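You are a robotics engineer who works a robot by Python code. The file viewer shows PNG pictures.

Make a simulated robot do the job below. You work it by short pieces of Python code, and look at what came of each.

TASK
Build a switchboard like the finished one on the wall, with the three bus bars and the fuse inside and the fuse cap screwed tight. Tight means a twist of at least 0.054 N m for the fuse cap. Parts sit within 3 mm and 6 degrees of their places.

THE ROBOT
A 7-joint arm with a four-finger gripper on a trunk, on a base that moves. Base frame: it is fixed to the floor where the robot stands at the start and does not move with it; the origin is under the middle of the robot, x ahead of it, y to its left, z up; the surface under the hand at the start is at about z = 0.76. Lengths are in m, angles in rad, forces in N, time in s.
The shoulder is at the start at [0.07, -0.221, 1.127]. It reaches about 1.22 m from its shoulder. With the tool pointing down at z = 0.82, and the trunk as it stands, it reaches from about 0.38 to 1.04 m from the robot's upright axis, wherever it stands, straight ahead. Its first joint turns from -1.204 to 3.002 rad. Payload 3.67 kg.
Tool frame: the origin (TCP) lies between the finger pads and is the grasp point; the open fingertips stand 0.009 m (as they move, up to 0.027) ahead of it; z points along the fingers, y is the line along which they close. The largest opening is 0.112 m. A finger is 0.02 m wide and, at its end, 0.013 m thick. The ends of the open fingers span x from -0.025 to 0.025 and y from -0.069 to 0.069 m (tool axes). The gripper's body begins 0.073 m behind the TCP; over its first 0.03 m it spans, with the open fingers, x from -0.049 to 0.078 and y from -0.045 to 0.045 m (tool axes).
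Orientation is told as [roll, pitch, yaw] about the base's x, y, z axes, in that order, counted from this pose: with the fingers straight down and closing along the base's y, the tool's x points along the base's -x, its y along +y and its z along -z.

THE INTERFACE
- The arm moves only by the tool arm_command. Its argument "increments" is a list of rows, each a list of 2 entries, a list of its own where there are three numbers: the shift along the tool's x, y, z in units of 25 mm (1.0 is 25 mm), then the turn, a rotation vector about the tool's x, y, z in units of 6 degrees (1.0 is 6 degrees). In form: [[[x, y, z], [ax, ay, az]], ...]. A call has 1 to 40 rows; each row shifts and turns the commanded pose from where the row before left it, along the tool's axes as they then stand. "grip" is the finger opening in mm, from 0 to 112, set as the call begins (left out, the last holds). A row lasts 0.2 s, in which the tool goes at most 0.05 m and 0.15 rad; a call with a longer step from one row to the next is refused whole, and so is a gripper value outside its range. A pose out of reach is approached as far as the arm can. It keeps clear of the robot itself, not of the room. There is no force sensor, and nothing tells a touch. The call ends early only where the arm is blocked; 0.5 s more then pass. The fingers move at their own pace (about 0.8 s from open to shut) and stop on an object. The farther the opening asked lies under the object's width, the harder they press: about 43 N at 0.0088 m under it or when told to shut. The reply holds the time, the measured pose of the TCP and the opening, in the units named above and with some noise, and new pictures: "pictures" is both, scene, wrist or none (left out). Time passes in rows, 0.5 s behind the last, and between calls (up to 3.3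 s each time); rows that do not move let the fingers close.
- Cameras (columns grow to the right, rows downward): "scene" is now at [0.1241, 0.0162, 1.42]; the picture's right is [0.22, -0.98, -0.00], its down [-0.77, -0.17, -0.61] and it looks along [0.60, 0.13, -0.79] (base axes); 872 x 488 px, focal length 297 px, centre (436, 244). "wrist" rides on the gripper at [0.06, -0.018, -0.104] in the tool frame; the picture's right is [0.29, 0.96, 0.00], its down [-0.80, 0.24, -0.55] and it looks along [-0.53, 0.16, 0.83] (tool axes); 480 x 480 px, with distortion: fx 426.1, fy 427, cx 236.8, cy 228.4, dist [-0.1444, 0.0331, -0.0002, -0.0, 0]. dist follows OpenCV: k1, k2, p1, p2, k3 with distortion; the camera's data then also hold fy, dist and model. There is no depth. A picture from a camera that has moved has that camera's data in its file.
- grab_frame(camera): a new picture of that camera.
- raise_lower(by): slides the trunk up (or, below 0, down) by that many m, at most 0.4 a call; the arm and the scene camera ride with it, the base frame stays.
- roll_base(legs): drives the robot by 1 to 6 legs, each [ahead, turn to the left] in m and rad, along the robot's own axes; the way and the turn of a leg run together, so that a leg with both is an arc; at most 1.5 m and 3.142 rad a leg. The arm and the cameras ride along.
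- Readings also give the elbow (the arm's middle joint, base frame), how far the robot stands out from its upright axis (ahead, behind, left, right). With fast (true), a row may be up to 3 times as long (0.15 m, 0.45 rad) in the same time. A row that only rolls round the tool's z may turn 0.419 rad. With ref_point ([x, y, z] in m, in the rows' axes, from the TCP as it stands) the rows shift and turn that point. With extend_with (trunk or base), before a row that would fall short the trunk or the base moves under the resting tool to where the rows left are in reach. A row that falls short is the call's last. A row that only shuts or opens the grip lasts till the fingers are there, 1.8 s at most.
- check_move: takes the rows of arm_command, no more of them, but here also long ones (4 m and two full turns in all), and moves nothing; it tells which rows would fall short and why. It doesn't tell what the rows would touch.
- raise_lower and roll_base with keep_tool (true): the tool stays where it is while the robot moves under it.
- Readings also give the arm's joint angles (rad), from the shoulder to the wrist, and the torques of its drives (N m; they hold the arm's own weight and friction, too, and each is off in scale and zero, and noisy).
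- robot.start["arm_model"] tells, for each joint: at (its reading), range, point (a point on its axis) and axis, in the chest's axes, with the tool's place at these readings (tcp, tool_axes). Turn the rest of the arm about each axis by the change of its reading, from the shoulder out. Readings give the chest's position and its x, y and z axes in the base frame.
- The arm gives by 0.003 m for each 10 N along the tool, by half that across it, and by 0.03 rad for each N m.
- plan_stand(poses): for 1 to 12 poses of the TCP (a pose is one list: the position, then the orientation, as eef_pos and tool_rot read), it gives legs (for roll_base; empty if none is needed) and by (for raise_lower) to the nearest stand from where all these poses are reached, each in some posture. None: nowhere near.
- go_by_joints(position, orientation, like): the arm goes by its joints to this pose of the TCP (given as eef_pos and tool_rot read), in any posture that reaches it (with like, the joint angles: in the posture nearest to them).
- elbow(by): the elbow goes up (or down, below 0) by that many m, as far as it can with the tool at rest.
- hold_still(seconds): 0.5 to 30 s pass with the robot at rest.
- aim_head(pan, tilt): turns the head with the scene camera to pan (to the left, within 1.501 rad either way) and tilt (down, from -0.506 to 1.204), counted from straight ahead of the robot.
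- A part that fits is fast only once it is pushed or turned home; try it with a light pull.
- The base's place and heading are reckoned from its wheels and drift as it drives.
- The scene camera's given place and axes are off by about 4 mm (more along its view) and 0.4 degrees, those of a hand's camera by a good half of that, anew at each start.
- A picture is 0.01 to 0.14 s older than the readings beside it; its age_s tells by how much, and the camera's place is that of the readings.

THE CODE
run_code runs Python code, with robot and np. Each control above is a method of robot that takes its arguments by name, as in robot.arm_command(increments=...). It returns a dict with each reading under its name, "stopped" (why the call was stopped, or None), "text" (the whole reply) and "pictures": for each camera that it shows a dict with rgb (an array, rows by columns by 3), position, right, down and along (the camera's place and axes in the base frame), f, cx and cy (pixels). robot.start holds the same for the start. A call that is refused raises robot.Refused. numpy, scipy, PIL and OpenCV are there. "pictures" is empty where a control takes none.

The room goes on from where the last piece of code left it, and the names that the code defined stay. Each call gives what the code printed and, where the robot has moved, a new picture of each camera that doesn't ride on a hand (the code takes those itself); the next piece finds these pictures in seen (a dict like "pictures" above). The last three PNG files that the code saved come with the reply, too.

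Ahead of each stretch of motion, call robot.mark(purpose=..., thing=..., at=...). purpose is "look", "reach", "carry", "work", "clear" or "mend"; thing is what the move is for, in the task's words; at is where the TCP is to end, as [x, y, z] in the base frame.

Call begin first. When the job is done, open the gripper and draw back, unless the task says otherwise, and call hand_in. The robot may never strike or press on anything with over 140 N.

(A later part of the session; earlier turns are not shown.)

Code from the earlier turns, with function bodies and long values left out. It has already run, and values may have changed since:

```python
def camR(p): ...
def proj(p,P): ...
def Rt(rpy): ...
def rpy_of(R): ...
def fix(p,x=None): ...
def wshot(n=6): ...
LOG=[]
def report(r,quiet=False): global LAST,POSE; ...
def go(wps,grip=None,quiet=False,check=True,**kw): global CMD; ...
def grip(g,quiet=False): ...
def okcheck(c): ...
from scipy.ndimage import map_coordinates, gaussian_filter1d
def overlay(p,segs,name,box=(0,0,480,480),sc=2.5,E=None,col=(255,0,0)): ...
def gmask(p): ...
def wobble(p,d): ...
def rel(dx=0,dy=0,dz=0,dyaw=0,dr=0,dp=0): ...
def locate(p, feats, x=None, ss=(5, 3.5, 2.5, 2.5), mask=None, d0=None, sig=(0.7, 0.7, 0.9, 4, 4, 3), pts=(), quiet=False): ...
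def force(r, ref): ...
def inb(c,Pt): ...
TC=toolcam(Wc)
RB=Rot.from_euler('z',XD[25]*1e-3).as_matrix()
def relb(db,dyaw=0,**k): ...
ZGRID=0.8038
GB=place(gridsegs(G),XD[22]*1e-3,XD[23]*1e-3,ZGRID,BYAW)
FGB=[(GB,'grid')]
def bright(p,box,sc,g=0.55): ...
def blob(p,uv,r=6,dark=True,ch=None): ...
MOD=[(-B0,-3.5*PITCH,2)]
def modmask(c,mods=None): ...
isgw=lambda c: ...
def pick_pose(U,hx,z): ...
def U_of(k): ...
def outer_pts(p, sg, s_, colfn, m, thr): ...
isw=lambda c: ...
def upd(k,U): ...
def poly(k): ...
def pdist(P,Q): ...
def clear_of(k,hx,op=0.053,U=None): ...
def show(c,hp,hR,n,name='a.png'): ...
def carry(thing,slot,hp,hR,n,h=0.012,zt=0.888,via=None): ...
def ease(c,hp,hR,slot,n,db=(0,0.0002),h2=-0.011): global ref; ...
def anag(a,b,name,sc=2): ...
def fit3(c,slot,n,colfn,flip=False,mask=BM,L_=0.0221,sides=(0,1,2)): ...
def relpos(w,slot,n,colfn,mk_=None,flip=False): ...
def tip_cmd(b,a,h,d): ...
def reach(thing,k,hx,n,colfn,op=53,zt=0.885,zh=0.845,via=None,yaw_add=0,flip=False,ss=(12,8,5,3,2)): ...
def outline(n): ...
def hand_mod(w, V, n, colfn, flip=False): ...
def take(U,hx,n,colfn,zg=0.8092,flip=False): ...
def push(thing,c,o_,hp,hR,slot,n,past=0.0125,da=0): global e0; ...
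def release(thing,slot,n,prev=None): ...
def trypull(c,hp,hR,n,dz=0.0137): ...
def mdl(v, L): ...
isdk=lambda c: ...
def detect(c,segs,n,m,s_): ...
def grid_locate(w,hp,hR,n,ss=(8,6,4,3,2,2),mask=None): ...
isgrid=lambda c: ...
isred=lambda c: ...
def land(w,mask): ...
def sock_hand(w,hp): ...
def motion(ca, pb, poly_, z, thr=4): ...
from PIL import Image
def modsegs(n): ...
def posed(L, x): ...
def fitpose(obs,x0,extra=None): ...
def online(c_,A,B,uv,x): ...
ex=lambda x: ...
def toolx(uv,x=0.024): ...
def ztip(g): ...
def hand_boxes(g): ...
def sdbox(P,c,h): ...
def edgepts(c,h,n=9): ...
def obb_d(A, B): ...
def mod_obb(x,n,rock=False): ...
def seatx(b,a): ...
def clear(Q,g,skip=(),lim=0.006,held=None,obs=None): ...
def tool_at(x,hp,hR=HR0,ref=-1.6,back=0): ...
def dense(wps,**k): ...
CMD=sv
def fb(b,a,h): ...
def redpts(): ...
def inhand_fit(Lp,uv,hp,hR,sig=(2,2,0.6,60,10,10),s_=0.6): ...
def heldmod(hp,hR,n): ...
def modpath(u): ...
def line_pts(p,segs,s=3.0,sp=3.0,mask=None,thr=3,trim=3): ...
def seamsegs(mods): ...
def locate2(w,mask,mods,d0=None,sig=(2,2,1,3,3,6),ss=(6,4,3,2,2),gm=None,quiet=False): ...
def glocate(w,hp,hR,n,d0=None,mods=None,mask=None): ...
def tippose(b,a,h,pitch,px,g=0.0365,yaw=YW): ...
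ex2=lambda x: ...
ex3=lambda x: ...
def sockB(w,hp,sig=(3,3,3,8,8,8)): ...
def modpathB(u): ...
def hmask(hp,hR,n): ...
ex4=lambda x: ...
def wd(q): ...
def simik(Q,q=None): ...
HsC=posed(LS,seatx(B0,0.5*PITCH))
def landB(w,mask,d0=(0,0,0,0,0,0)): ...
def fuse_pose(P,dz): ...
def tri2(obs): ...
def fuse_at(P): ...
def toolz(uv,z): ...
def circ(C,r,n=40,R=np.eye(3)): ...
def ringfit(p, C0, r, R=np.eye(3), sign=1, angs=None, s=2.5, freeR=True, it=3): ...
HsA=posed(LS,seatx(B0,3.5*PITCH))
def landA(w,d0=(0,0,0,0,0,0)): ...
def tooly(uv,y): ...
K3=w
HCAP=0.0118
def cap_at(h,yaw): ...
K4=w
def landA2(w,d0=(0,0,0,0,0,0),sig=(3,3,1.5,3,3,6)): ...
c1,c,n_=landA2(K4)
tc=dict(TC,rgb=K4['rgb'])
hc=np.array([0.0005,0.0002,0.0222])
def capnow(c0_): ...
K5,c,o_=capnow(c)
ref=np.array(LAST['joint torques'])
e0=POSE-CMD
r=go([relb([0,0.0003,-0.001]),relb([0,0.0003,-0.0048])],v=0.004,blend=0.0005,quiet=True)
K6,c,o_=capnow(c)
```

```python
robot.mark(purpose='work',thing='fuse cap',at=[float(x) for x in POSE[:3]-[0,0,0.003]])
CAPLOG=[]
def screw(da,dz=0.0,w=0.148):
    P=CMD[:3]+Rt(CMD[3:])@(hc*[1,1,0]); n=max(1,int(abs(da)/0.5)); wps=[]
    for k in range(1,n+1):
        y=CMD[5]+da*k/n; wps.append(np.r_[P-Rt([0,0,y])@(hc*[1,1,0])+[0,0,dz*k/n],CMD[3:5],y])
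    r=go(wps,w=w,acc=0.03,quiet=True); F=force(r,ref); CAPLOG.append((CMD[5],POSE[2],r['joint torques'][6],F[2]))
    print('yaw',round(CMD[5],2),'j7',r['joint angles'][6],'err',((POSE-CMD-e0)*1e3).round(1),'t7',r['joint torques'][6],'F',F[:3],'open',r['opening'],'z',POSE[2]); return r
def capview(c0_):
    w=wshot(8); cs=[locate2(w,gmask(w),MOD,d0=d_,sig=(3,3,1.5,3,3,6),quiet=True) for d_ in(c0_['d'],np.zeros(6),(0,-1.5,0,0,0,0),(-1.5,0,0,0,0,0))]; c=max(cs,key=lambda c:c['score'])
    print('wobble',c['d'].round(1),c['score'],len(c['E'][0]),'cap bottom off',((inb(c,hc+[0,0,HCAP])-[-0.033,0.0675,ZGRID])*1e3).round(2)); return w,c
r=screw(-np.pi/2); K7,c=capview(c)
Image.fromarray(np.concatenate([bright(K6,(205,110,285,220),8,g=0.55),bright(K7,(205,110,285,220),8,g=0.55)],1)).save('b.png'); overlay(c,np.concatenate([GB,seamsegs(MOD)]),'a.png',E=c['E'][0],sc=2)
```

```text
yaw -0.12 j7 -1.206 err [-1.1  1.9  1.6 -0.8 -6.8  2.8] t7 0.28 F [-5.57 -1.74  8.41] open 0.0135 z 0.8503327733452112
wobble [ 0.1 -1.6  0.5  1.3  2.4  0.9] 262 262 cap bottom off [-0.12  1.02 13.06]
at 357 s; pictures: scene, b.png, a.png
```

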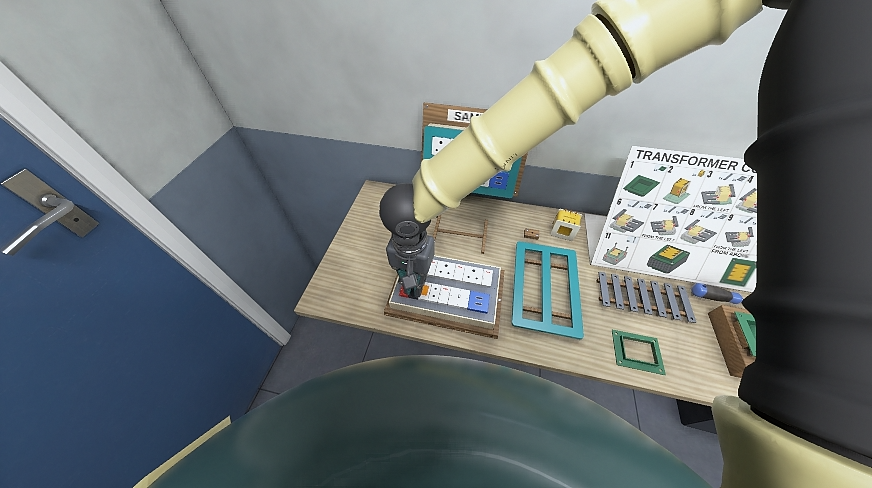

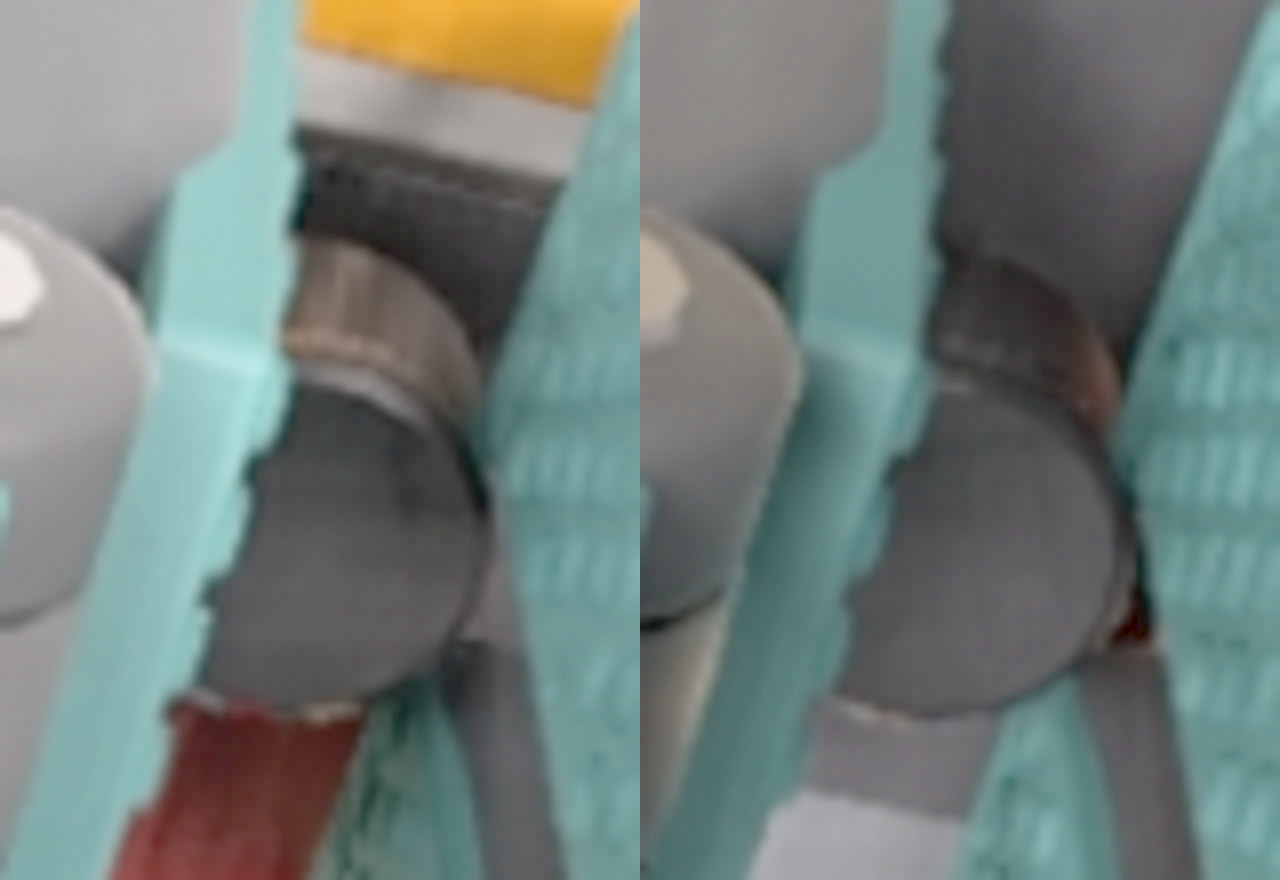

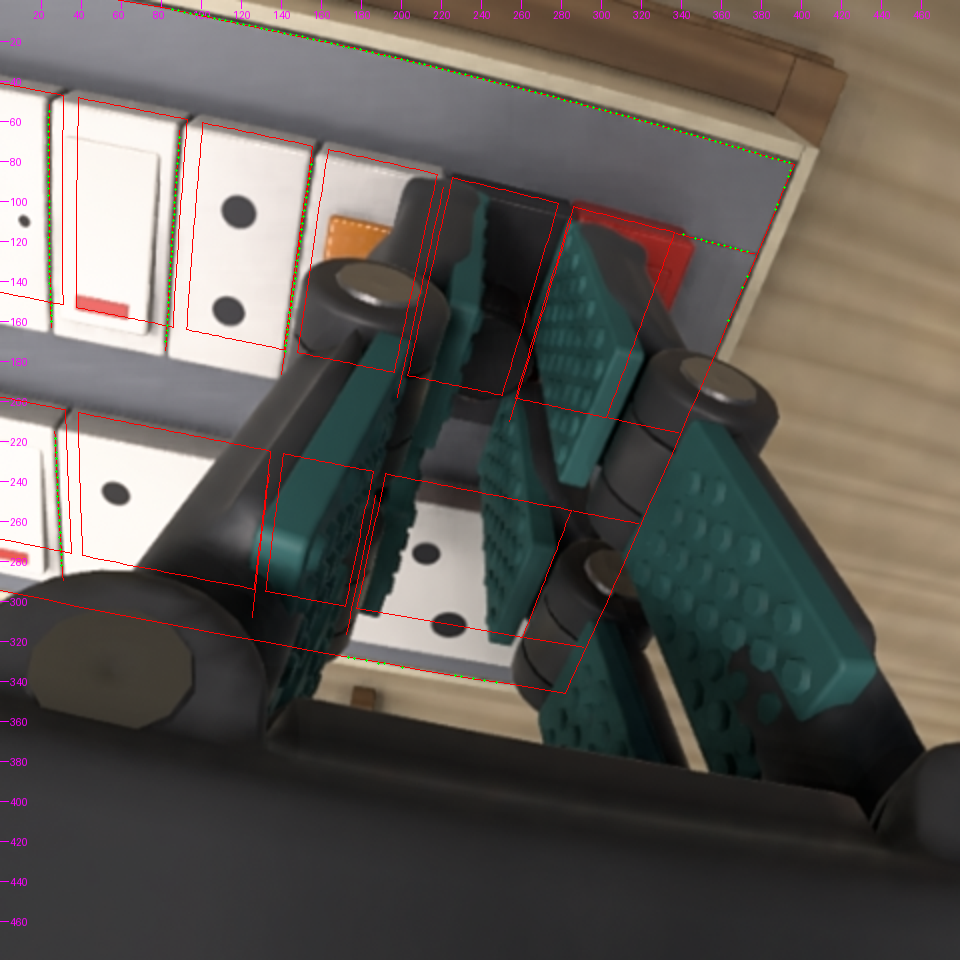

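```python
r=screw(-np.pi/2,dz=-0.0003); K8,c=capview(c)
Image.fromarray(np.concatenate([bright(K7,(205,110,285,220),8,g=0.55),bright(K8,(205,110,285,220),8,g=0.55)],1)).save('b.png'); overlay(c,np.concatenate([GB,seamsegs(MOD)]),'a.png',E=c['E'][0],sc=2)
t7=np.array([(l[2][6],l[3][6]) for l in LOG]); dj=np.diff(t7[:,0]); print('after +',t7[1:][dj>0.1,1].mean().round(3),t7[1:][dj>0.1,1].std().round(3),'after -',t7[1:][dj<-0.1,1].mean().round(3),t7[1:][dj<-0.1,1].std().round(3))
```

```text
yaw -1.69 j7 0.218 err [-0.   2.2  1.5  1.2 -3.  -0.9] t7 0.31 F [-11.5    7.35  13.06] open 0.0135 z 0.8499419175367028
wobble [-0.4 -1.9  0.2  2.8  1.6  1.2] 250 251 cap bottom off [ 0.69  1.53 12.34]
after + 0.371 0.051 after - 0.397 0.041
at 360 s; pictures: scene, b.png, a.png
```

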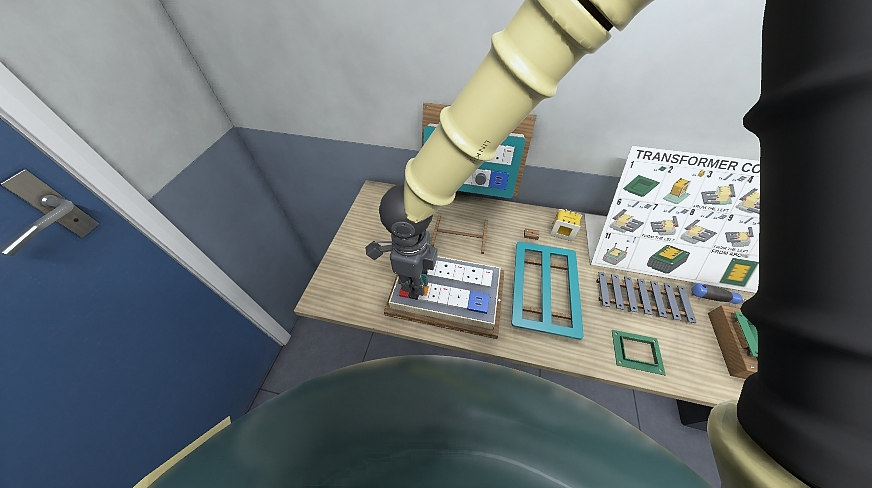

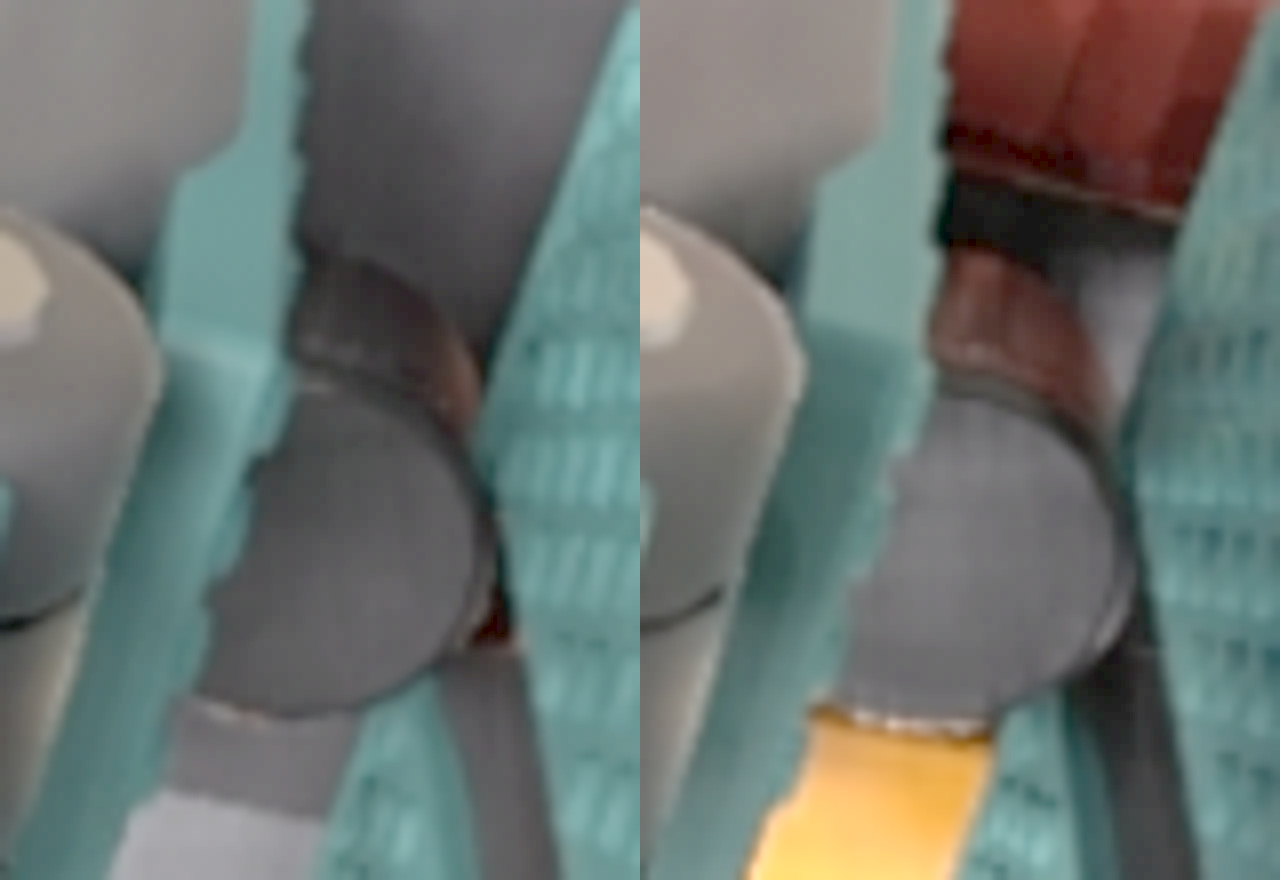

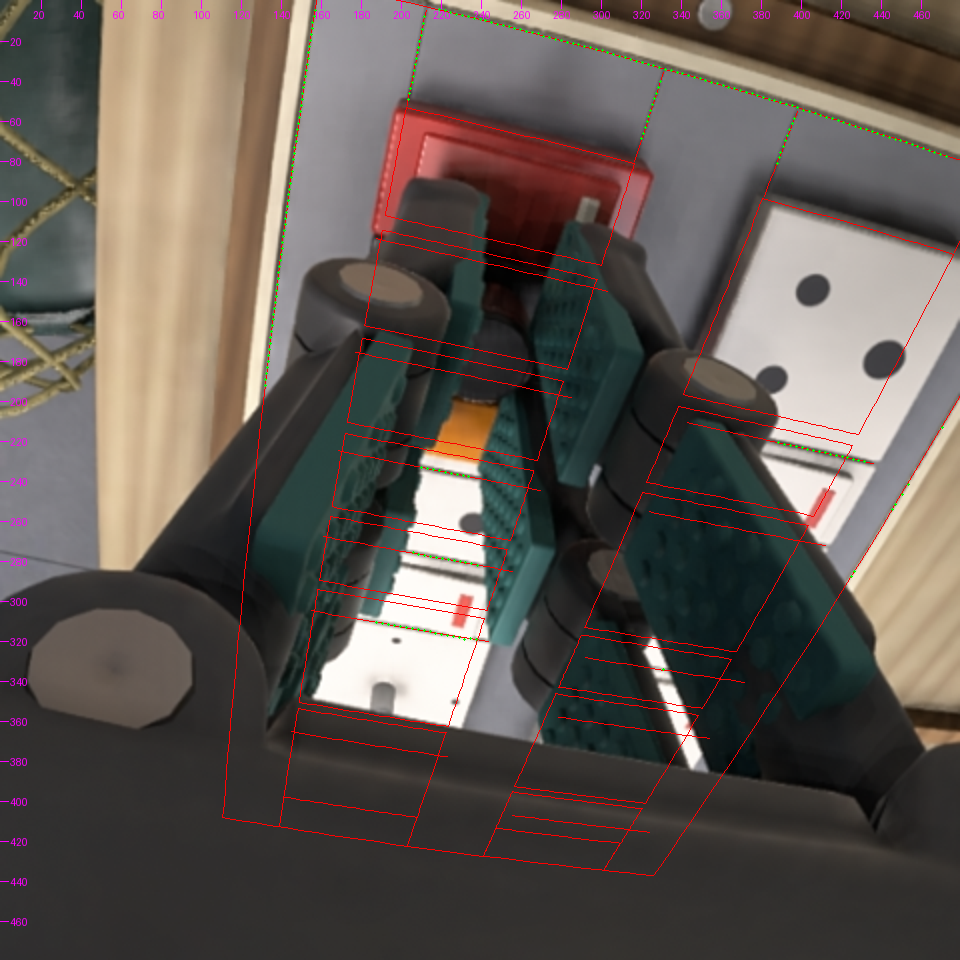

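```python
def tavg(n=4):
    R_=[robot.hold_still(seconds=0.5) for i in range(n)]; t=np.array([x['joint torques'] for x in R_]); print('t7',t[:,6],t[:,6].mean().round(3),'z',np.mean([x['eef_pos'][2] for x in R_]).round(4)); return t.mean(0)
for i,l in enumerate(LOG[1:],1):
    d_=l[2][6]-LOG[i-1][2][6]
    if abs(d_)>0.5: print(i,round(d_,2),l[2][6],l[3][6],LOG[i+1][3][6] if i+1<len(LOG) else None)
tq=tavg(3)
for nm,K in(('K3',K3),('K4',K4),('K5',K5),('K6',K6),('K7',K7),('K8',K8)):
    g=K['rgb'].astype(float).mean(2); out=[]
    for u in(240,243):
        pr=gaussian_filter1d(map_coordinates(g,[np.arange(190,206,.1),np.full(160,u)],order=3),4,order=1); out.append(round(190+0.1*np.argmax(pr),1))
    print(nm,out)
```

```text
11 -1.7 -1.55 0.4 0.41
14 1.91 0.232 0.38 0.44
19 -1.24 -0.962 0.44 0.38
22 1.4 0.384 0.38 0.4
26 -0.75 -0.353 0.45 0.38
30 0.53 0.178 0.35 0.42
36 -1.56 -1.325 0.46 0.38
39 1.59 0.257 0.36 0.46
56 -1.19 -0.904 0.38 0.41
59 1.23 0.3 0.39 0.44
63 -1.57 -1.271 0.47 0.43
69 -0.68 -1.95 0.39 0.42
73 -1.05 -2.96 0.43 0.3
80 3.13 0.197 0.28 0.4
129 -1.85 -1.487 0.42 0.41
132 1.81 0.351 0.4 0.41
137 -2.99 -2.62 0.43 0.4
140 2.96 0.349 0.36 0.46
169 -0.52 0.066 0.33 0.37
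202 1.75 2.142 0.42 0.36
206 -0.51 1.614 0.36 0.43
214 -2.0 -0.421 0.31 0.37
229 0.7 -0.087 0.42 0.38
239 -1.25 -1.288 0.4 0.4
242 -1.48 -2.744 0.39 0.33
245 1.53 -1.206 0.28 0.31
246 1.42 0.218 0.31 None
t7 [0.38 0.4  0.36] 0.38 z 0.8511
K3 [np.float64(198.4), np.float64(198.1)]
K4 [np.float64(197.7), np.float64(197.5)]
K5 [np.float64(197.6), np.float64(197.5)]
K6 [np.float64(198.5), np.float64(197.6)]
K7 [np.float64(199.6), np.float64(199.5)]
K8 [np.float64(199.4), np.float64(203.2)]
at 361 s; pictures: scene
```

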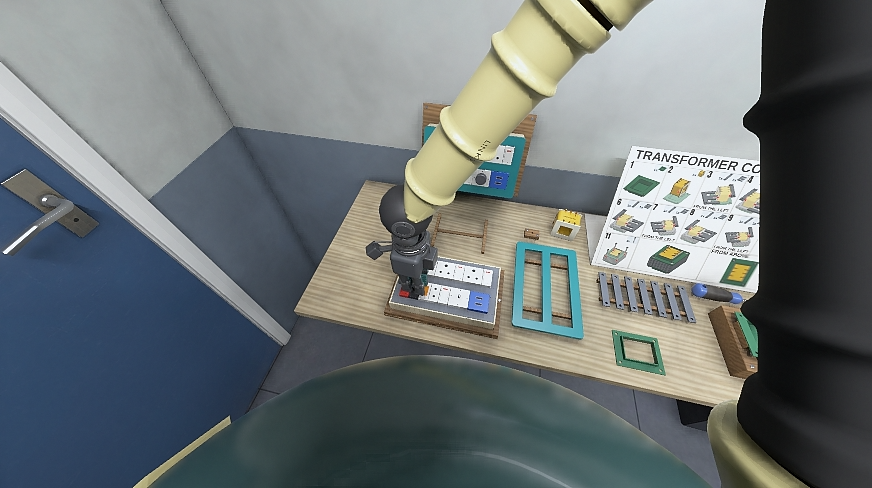

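```python
hc=np.array([0.0,0.0,0.0222])
def screw(da,dz=0.0,w=0.148,sh=(0,0)):
    y=CMD[5]+da; T=np.r_[CMD[:3]+RB@[sh[0],sh[1],dz],CMD[3:5],y]
    r=go(T,w=w,acc=0.02,quiet=True)
    print('yaw',round(CMD[5],2),'j',r['joint angles'],'err',((POSE-CMD-e0)*1e3).round(1),'t7',r['joint torques'][6],'open',r['opening'],'z',POSE[2]); return r
r=screw(-np.pi/2,dz=-0.0004,sh=(-0.0005,-0.0009)); K9,c=capview(c); tq=tavg(2)
Image.fromarray(np.concatenate([bright(K8,(205,110,285,220),8,g=0.55),bright(K9,(205,110,285,220),8,g=0.55)],1)).save('b.png'); overlay(c,np.concatenate([GB,seamsegs(MOD)]),'a.png',E=c['E'][0],sc=2)
```

```text
yaw -3.26 j [2.454, -0.22, 0.766, 2.199, 2.274, 0.429, 1.618] err [ 2.1  1.2  2.6 -4.8 -1.2 -5.5] t7 0.37 open 0.0135 z 0.8506276404453271
wobble [-1.9 -0.5 -0.8  1.7  2.2 -2. ] 213 216 cap bottom off [ 0.45  0.39 11.99]
t7 [0.38 0.42] 0.4 z 0.8497
at 366 s; pictures: scene, b.png, a.png
```

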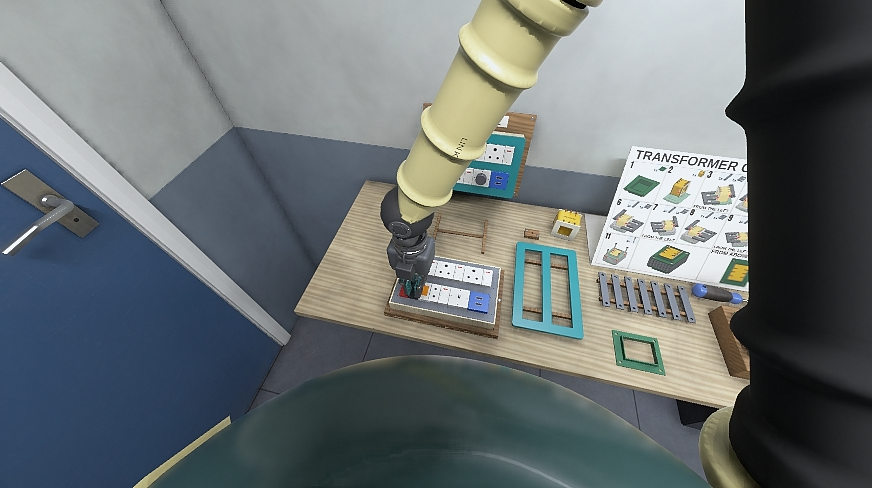

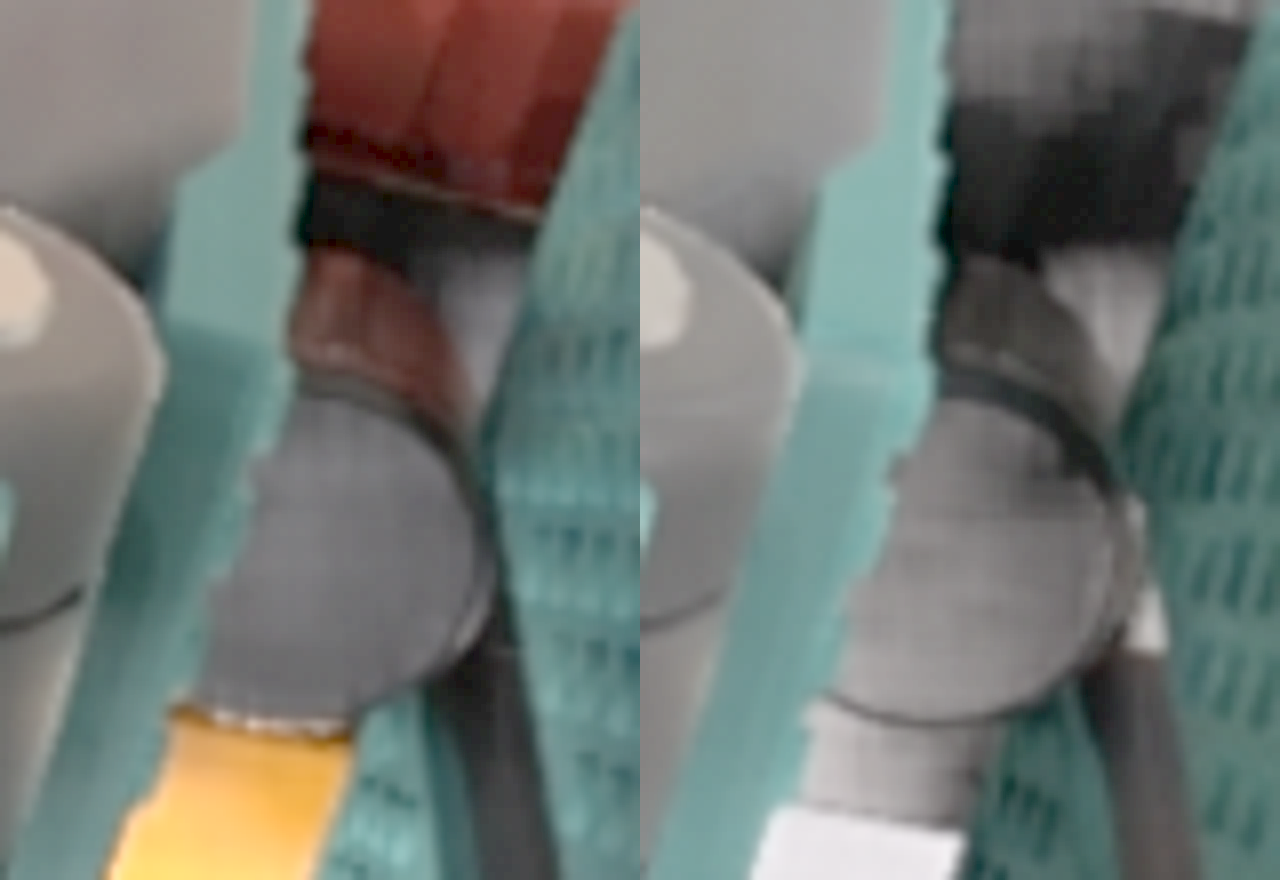

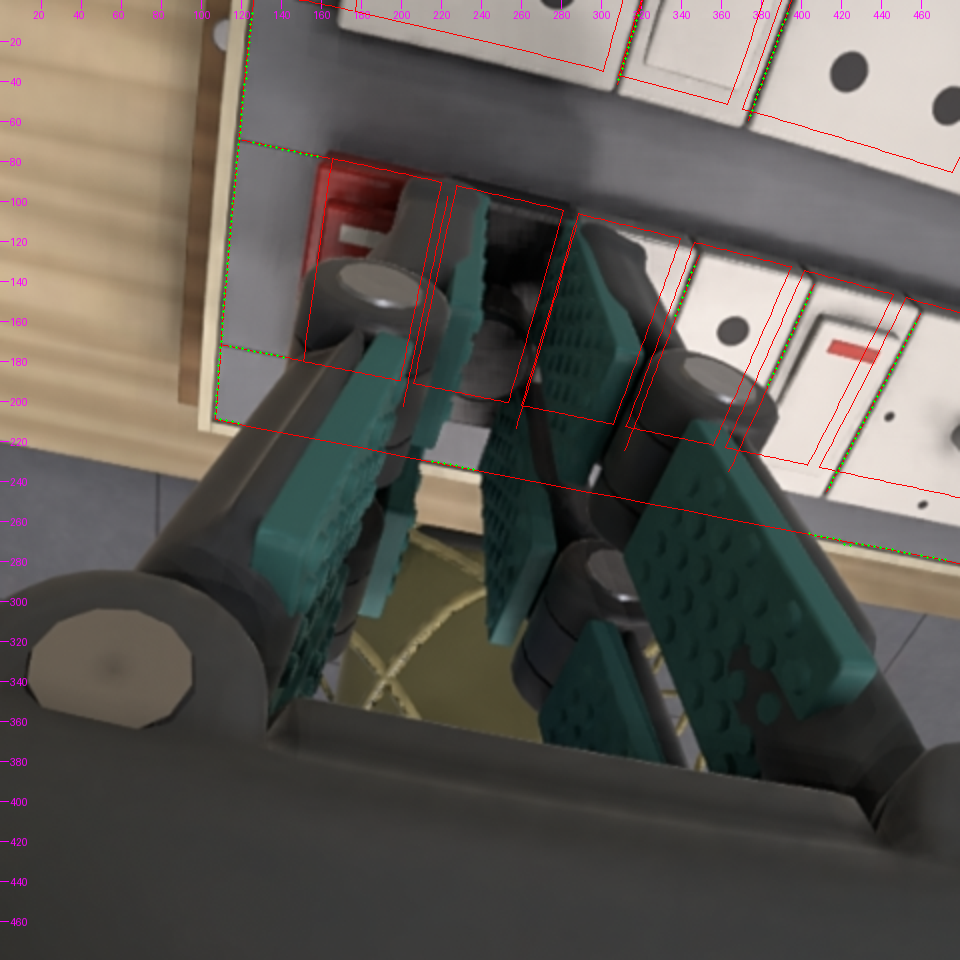

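```python
r=screw(-1.40,dz=-0.0003,sh=(-0.0003,-0.0002)); K10,c=capview(c); tq=tavg(3)
Image.fromarray(np.concatenate([bright(K9,(205,110,285,220),8,g=0.55),bright(K10,(205,110,285,220),8,g=0.55)],1)).save('b.png'); overlay(c,np.concatenate([GB,seamsegs(MOD)]),'a.png',E=c['E'][0],sc=2)
```

```text
yaw -4.66 j [2.482, -0.251, 0.749, 2.199, 2.346, 0.398, 2.96] err [ 0.9  0.9  2.4 -7.9 -4.8 -5.5] t7 0.39 open 0.0135 z 0.850186688240433
wobble [-1.2 -0.7 -0.9  1.1  1.  -1.8] 184 184 cap bottom off [ 0.1  -0.57 11.48]
t7 [0.37 0.39 0.39] 0.383 z 0.8494
at 370 s; pictures: scene, b.png, a.png
```

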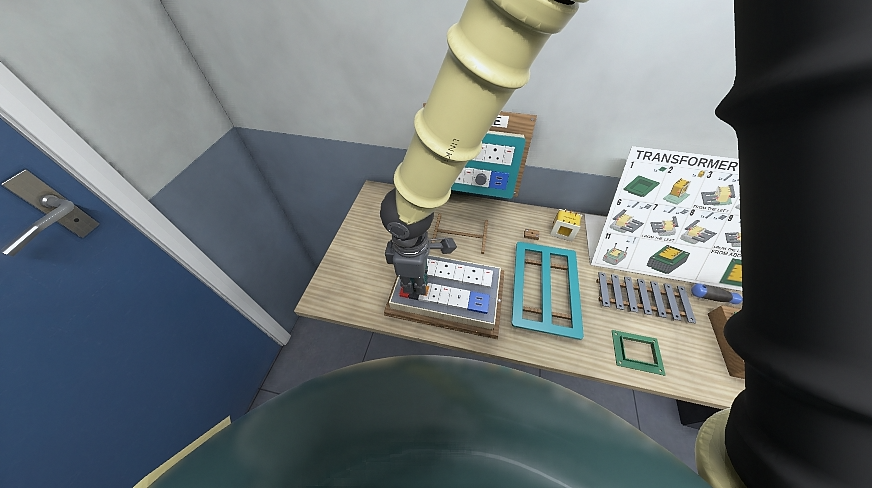

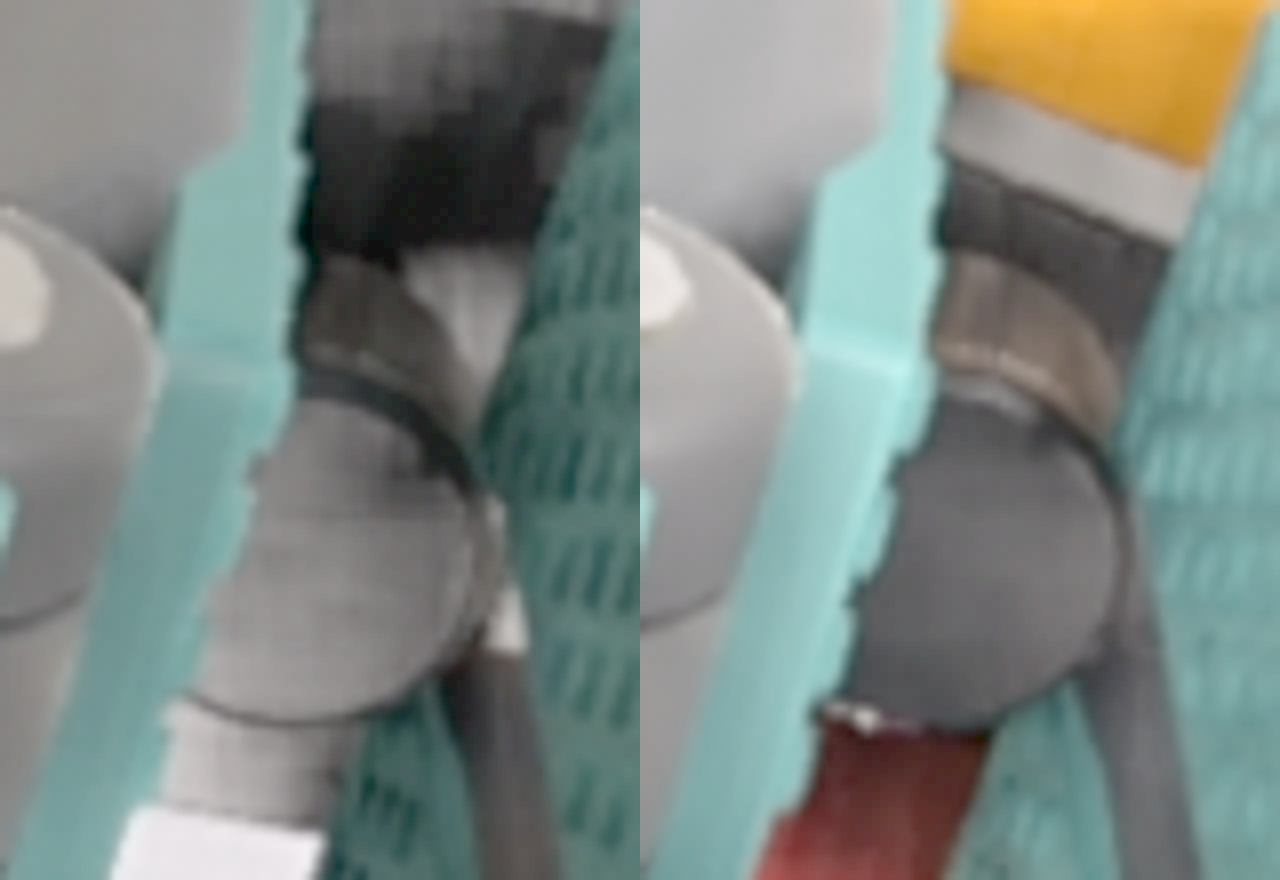

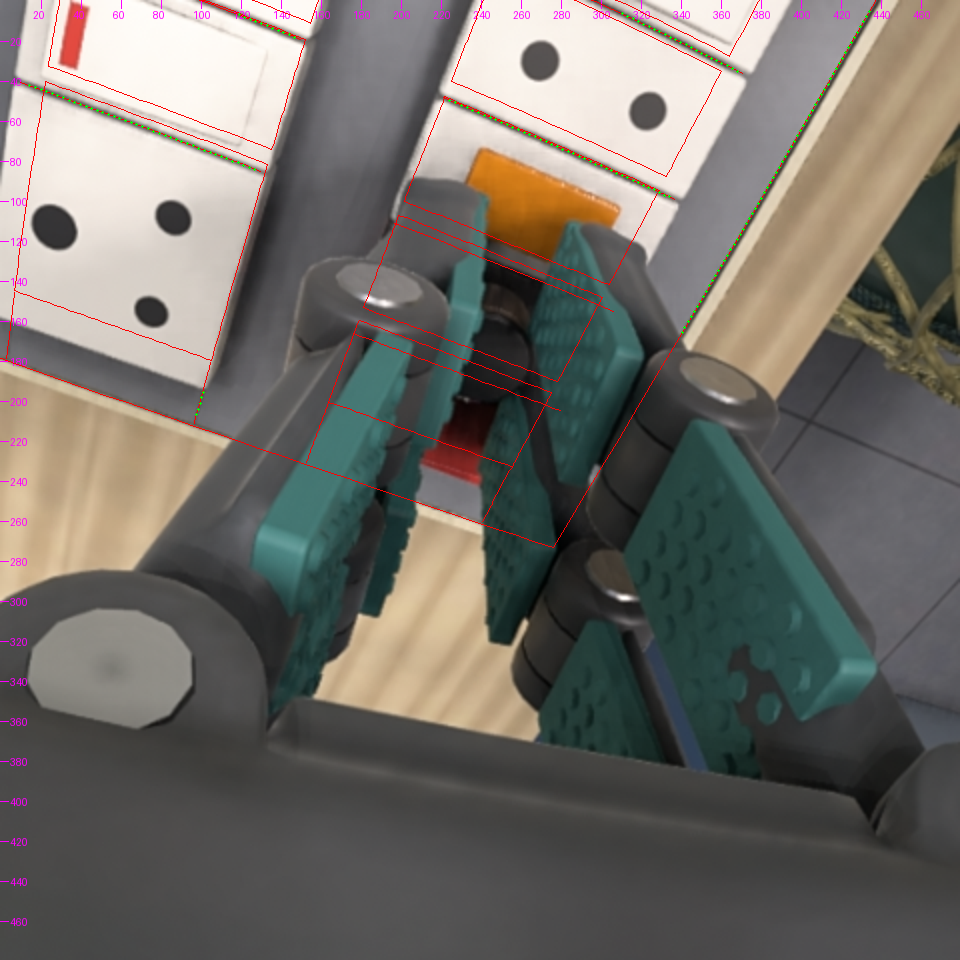

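```python
def roll(dyaw,grip=None,wmax=0.40):
    global CMD
    n=int(np.ceil(abs(dyaw)/wmax))+1; wts=np.ones(n); wts[0]=wts[-1]=0.5; st=dyaw*wts/wts.sum()
    rows=[[[0.,0.,0.],[0.,0.,float(-x/np.radians(6))]] for x in st]
    if grip is not None: rows=[[[0.,0.,0.],[0.,0.,0.]]]+rows
    c_=robot.check_move(increments=rows); assert okcheck(c_),c_['text']
    r=robot.arm_command(increments=rows,**({} if grip is None else {'grip':grip})); CMD=CMD+[0,0,0,0,0,dyaw]; report(r,True); assert not r['stopped'],r['text']; return r
assert abs(CMD[3])+abs(CMD[4])<1e-9
r=go(rel(dz=0.0020),v=0.005,quiet=True)
r=roll(4.4,grip=24); print(r['joint angles'],r['opening'],((POSE-CMD-e0)*1e3).round(1))
K11,c=capview(c)
hb=c['R'].T@(fb(-33,67.5,11.5+11.8)-c['t']); tc=dict(TC,rgb=K11['rgb']); print(hb*1e3)
overlay(tc,np.concatenate([circ(hb,0.00835),circ(hb+[0,0,HCAP],0.00835)]),'a.png',box=(195,120,305,220),sc=9,col=(0,255,0)); Image.fromarray(bright(K11,(195,120,305,220),9,g=0.55)).save('b.png')
```

```text
[1.998, 0.126, 1.094, 2.197, 1.712, 0.997, -1.016] 0.0236 [-0.4  2.5  0.2 -0.6 -2.6  1.4]
wobble [ 0.8 -2.3  0.3  1.6  2.4 -2. ] 299 299 cap bottom off [ 0.07 -0.52 12.52]
[ 0.2393  0.5027 23.222 ]
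at 374 s; pictures: scene, a.png, b.png
```

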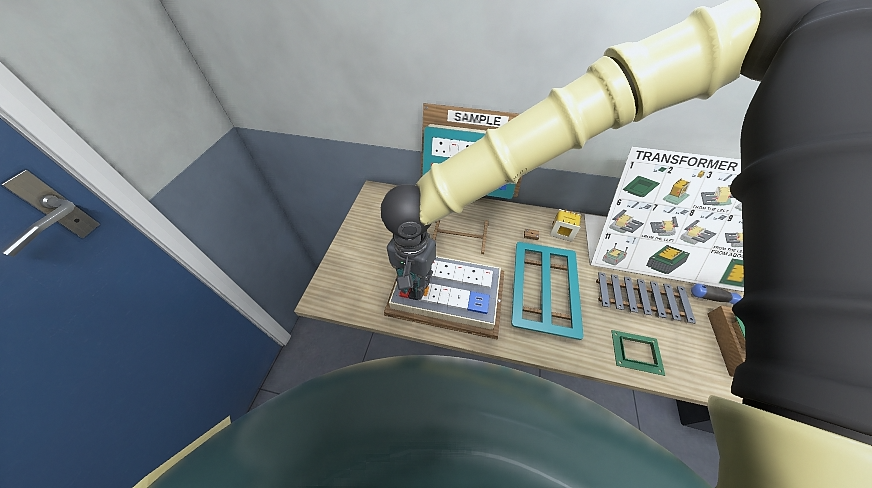

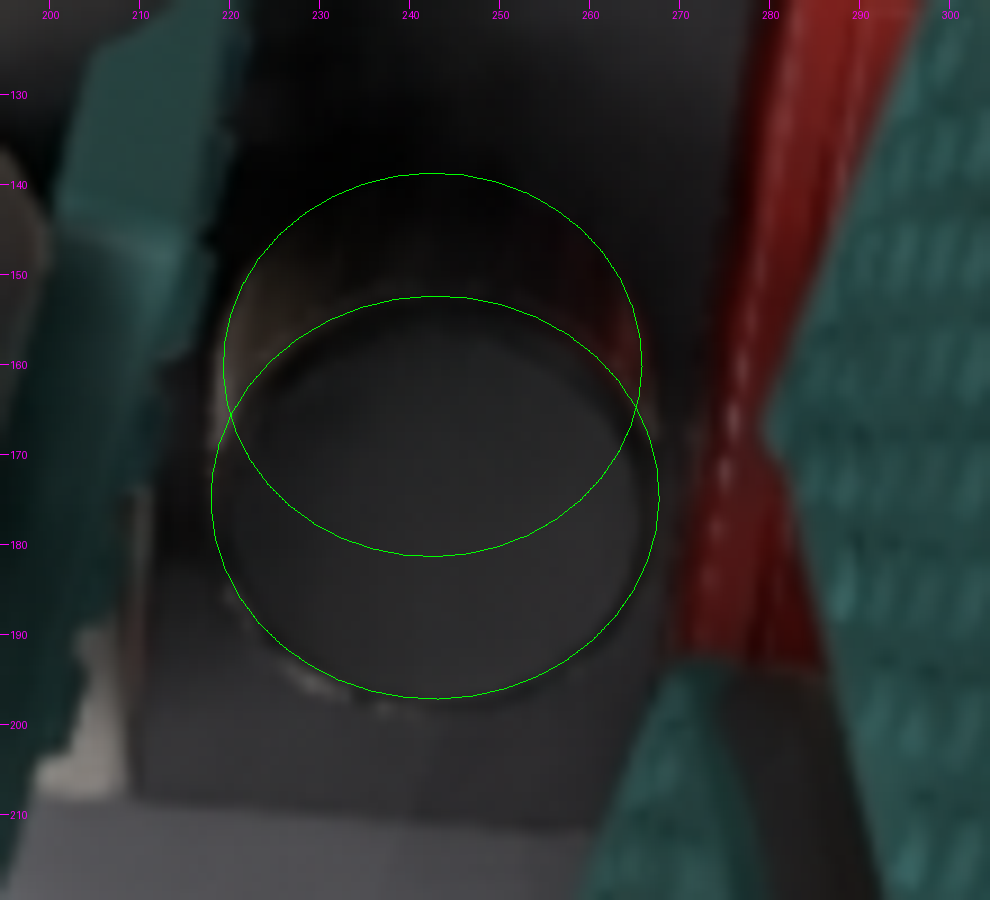

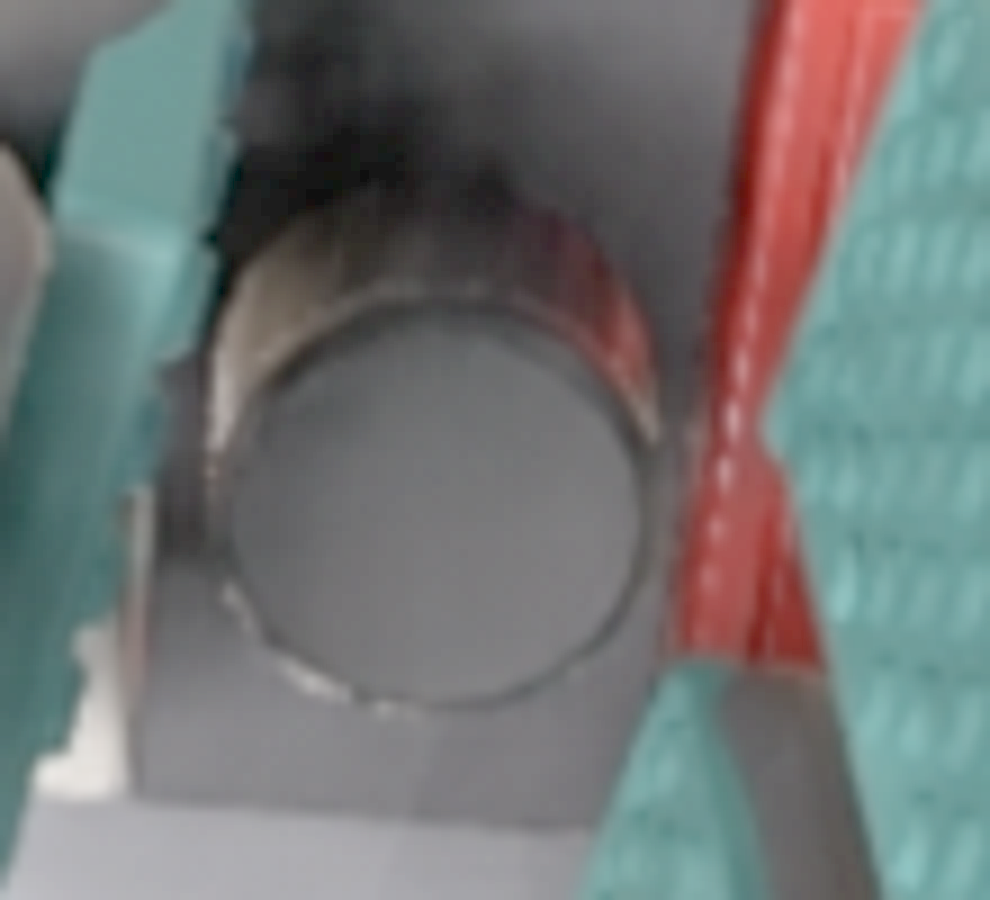

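```python
r=go(relb([0,0.0003,-0.0006]),v=0.005,quiet=True); r=grip(11,quiet=True); print(r['opening'],r['joint torques']); K12,c=capview(c)
r=screw(-np.pi/2,dz=-0.0016); K13,c=capview(c); tq=tavg(2)
Image.fromarray(np.concatenate([bright(K12,(205,110,285,220),8,g=0.55),bright(K13,(205,110,285,220),8,g=0.55)],1)).save('b.png')
```

```text
0.0133 [36.34, 6.57, 9.39, -3.6, -0.08, 0.02, 0.42]
wobble [-0.4 -1.2 -1.1  1.   2.7 -0.6] 309 309 cap bottom off [-0.2   0.13 12.03]
yaw -1.83 j [2.11, 0.063, 1.009, 2.197, 1.787, 0.86, 0.525] err [ 0.4  2.2  2.8 -2.6 -1.8 -1. ] t7 0.3 open 0.0133 z 0.8502998068927733
wobble [-0.1 -1.7 -1.   3.4  2.4  2.2] 291 293 cap bottom off [-0.02  0.63 11.47]
t7 [0.37 0.4 ] 0.385 z 0.8509
at 379 s; pictures: scene, b.png
```

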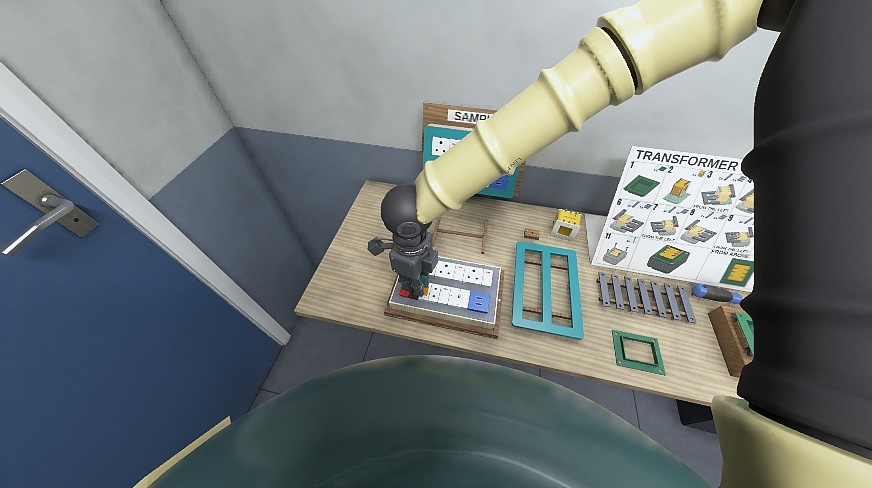

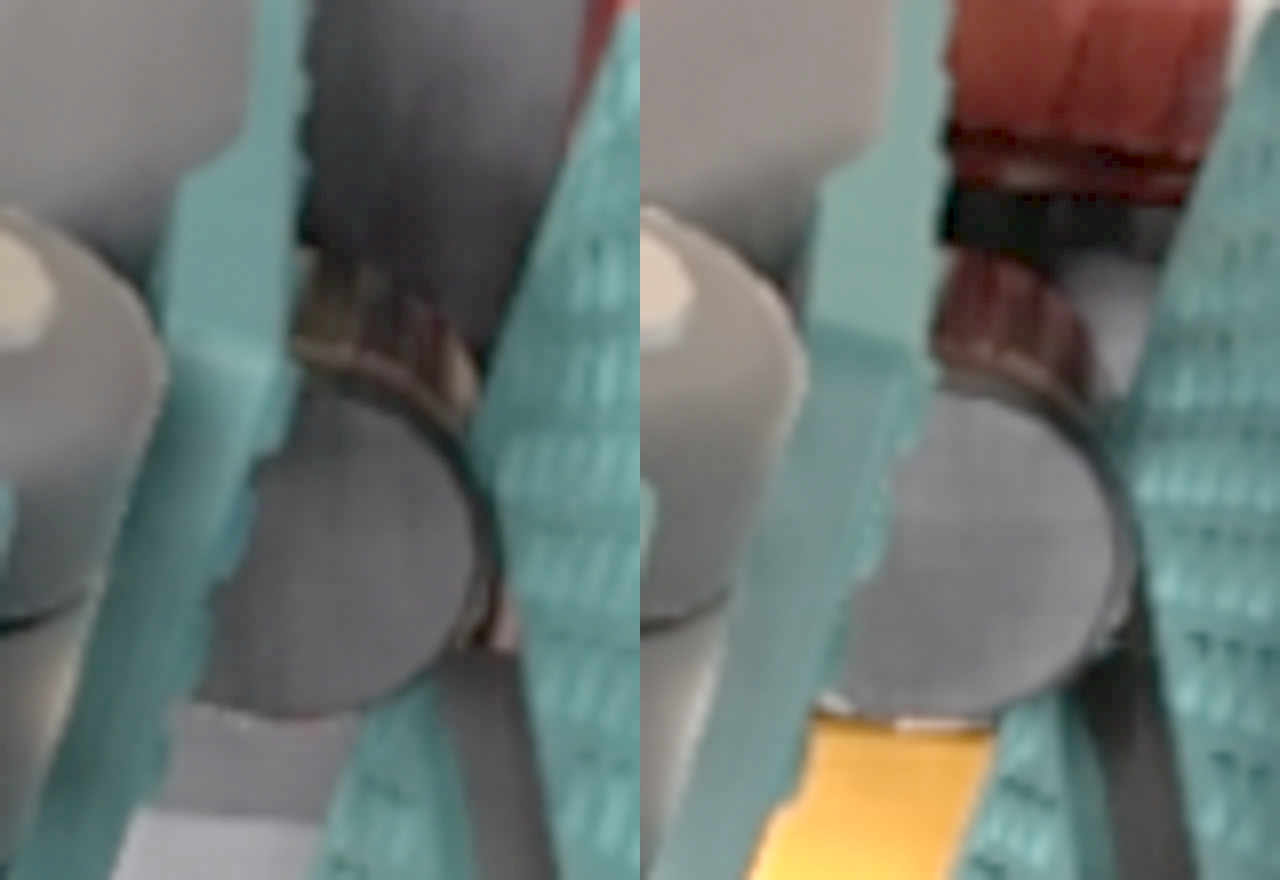

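```python
r=screw(-1.25,dz=-0.0002,sh=(0,-0.0004)); K14,c=capview(c); tq=tavg(1)
if tq[6]<0.47:
    r=screw(-1.25,dz=-0.0002); K15,c=capview(c); tq=tavg(2)
else: K15=K14
Image.fromarray(np.concatenate([bright(K13,(205,110,285,220),6,g=0.55),bright(K14,(205,110,285,220),6,g=0.55),bright(K15,(205,110,285,220),6,g=0.55)],1)).save('b.png')
```

```text
yaw -3.08 j [2.234, -0.024, 0.916, 2.197, 1.899, 0.705, 1.723] err [ 2.1  1.8  2.2 -4.8 -4.8 -4.6] t7 0.35 open 0.0133 z 0.849539454882283
wobble [-1.8 -1.6 -0.4  4.3  1.3  0.5] 206 212 cap bottom off [ 0.32  0.33 11.37]
t7 [0.38] 0.38 z 0.8499
yaw -4.33 j [2.407, -0.176, 0.794, 2.197, 2.162, 0.483, 2.775] err [ 1.1  1.4  2.  -2.4 -7.8  1.6] t7 0.32 open 0.0133 z 0.849162657226512
wobble [-1.3 -0.7 -0.6  1.2  1.2 -0.3] 182 184 cap bottom off [-0.04 -0.11 10.76]
t7 [0.38 0.41] 0.395 z 0.8496
at 386 s; pictures: scene, b.png
```

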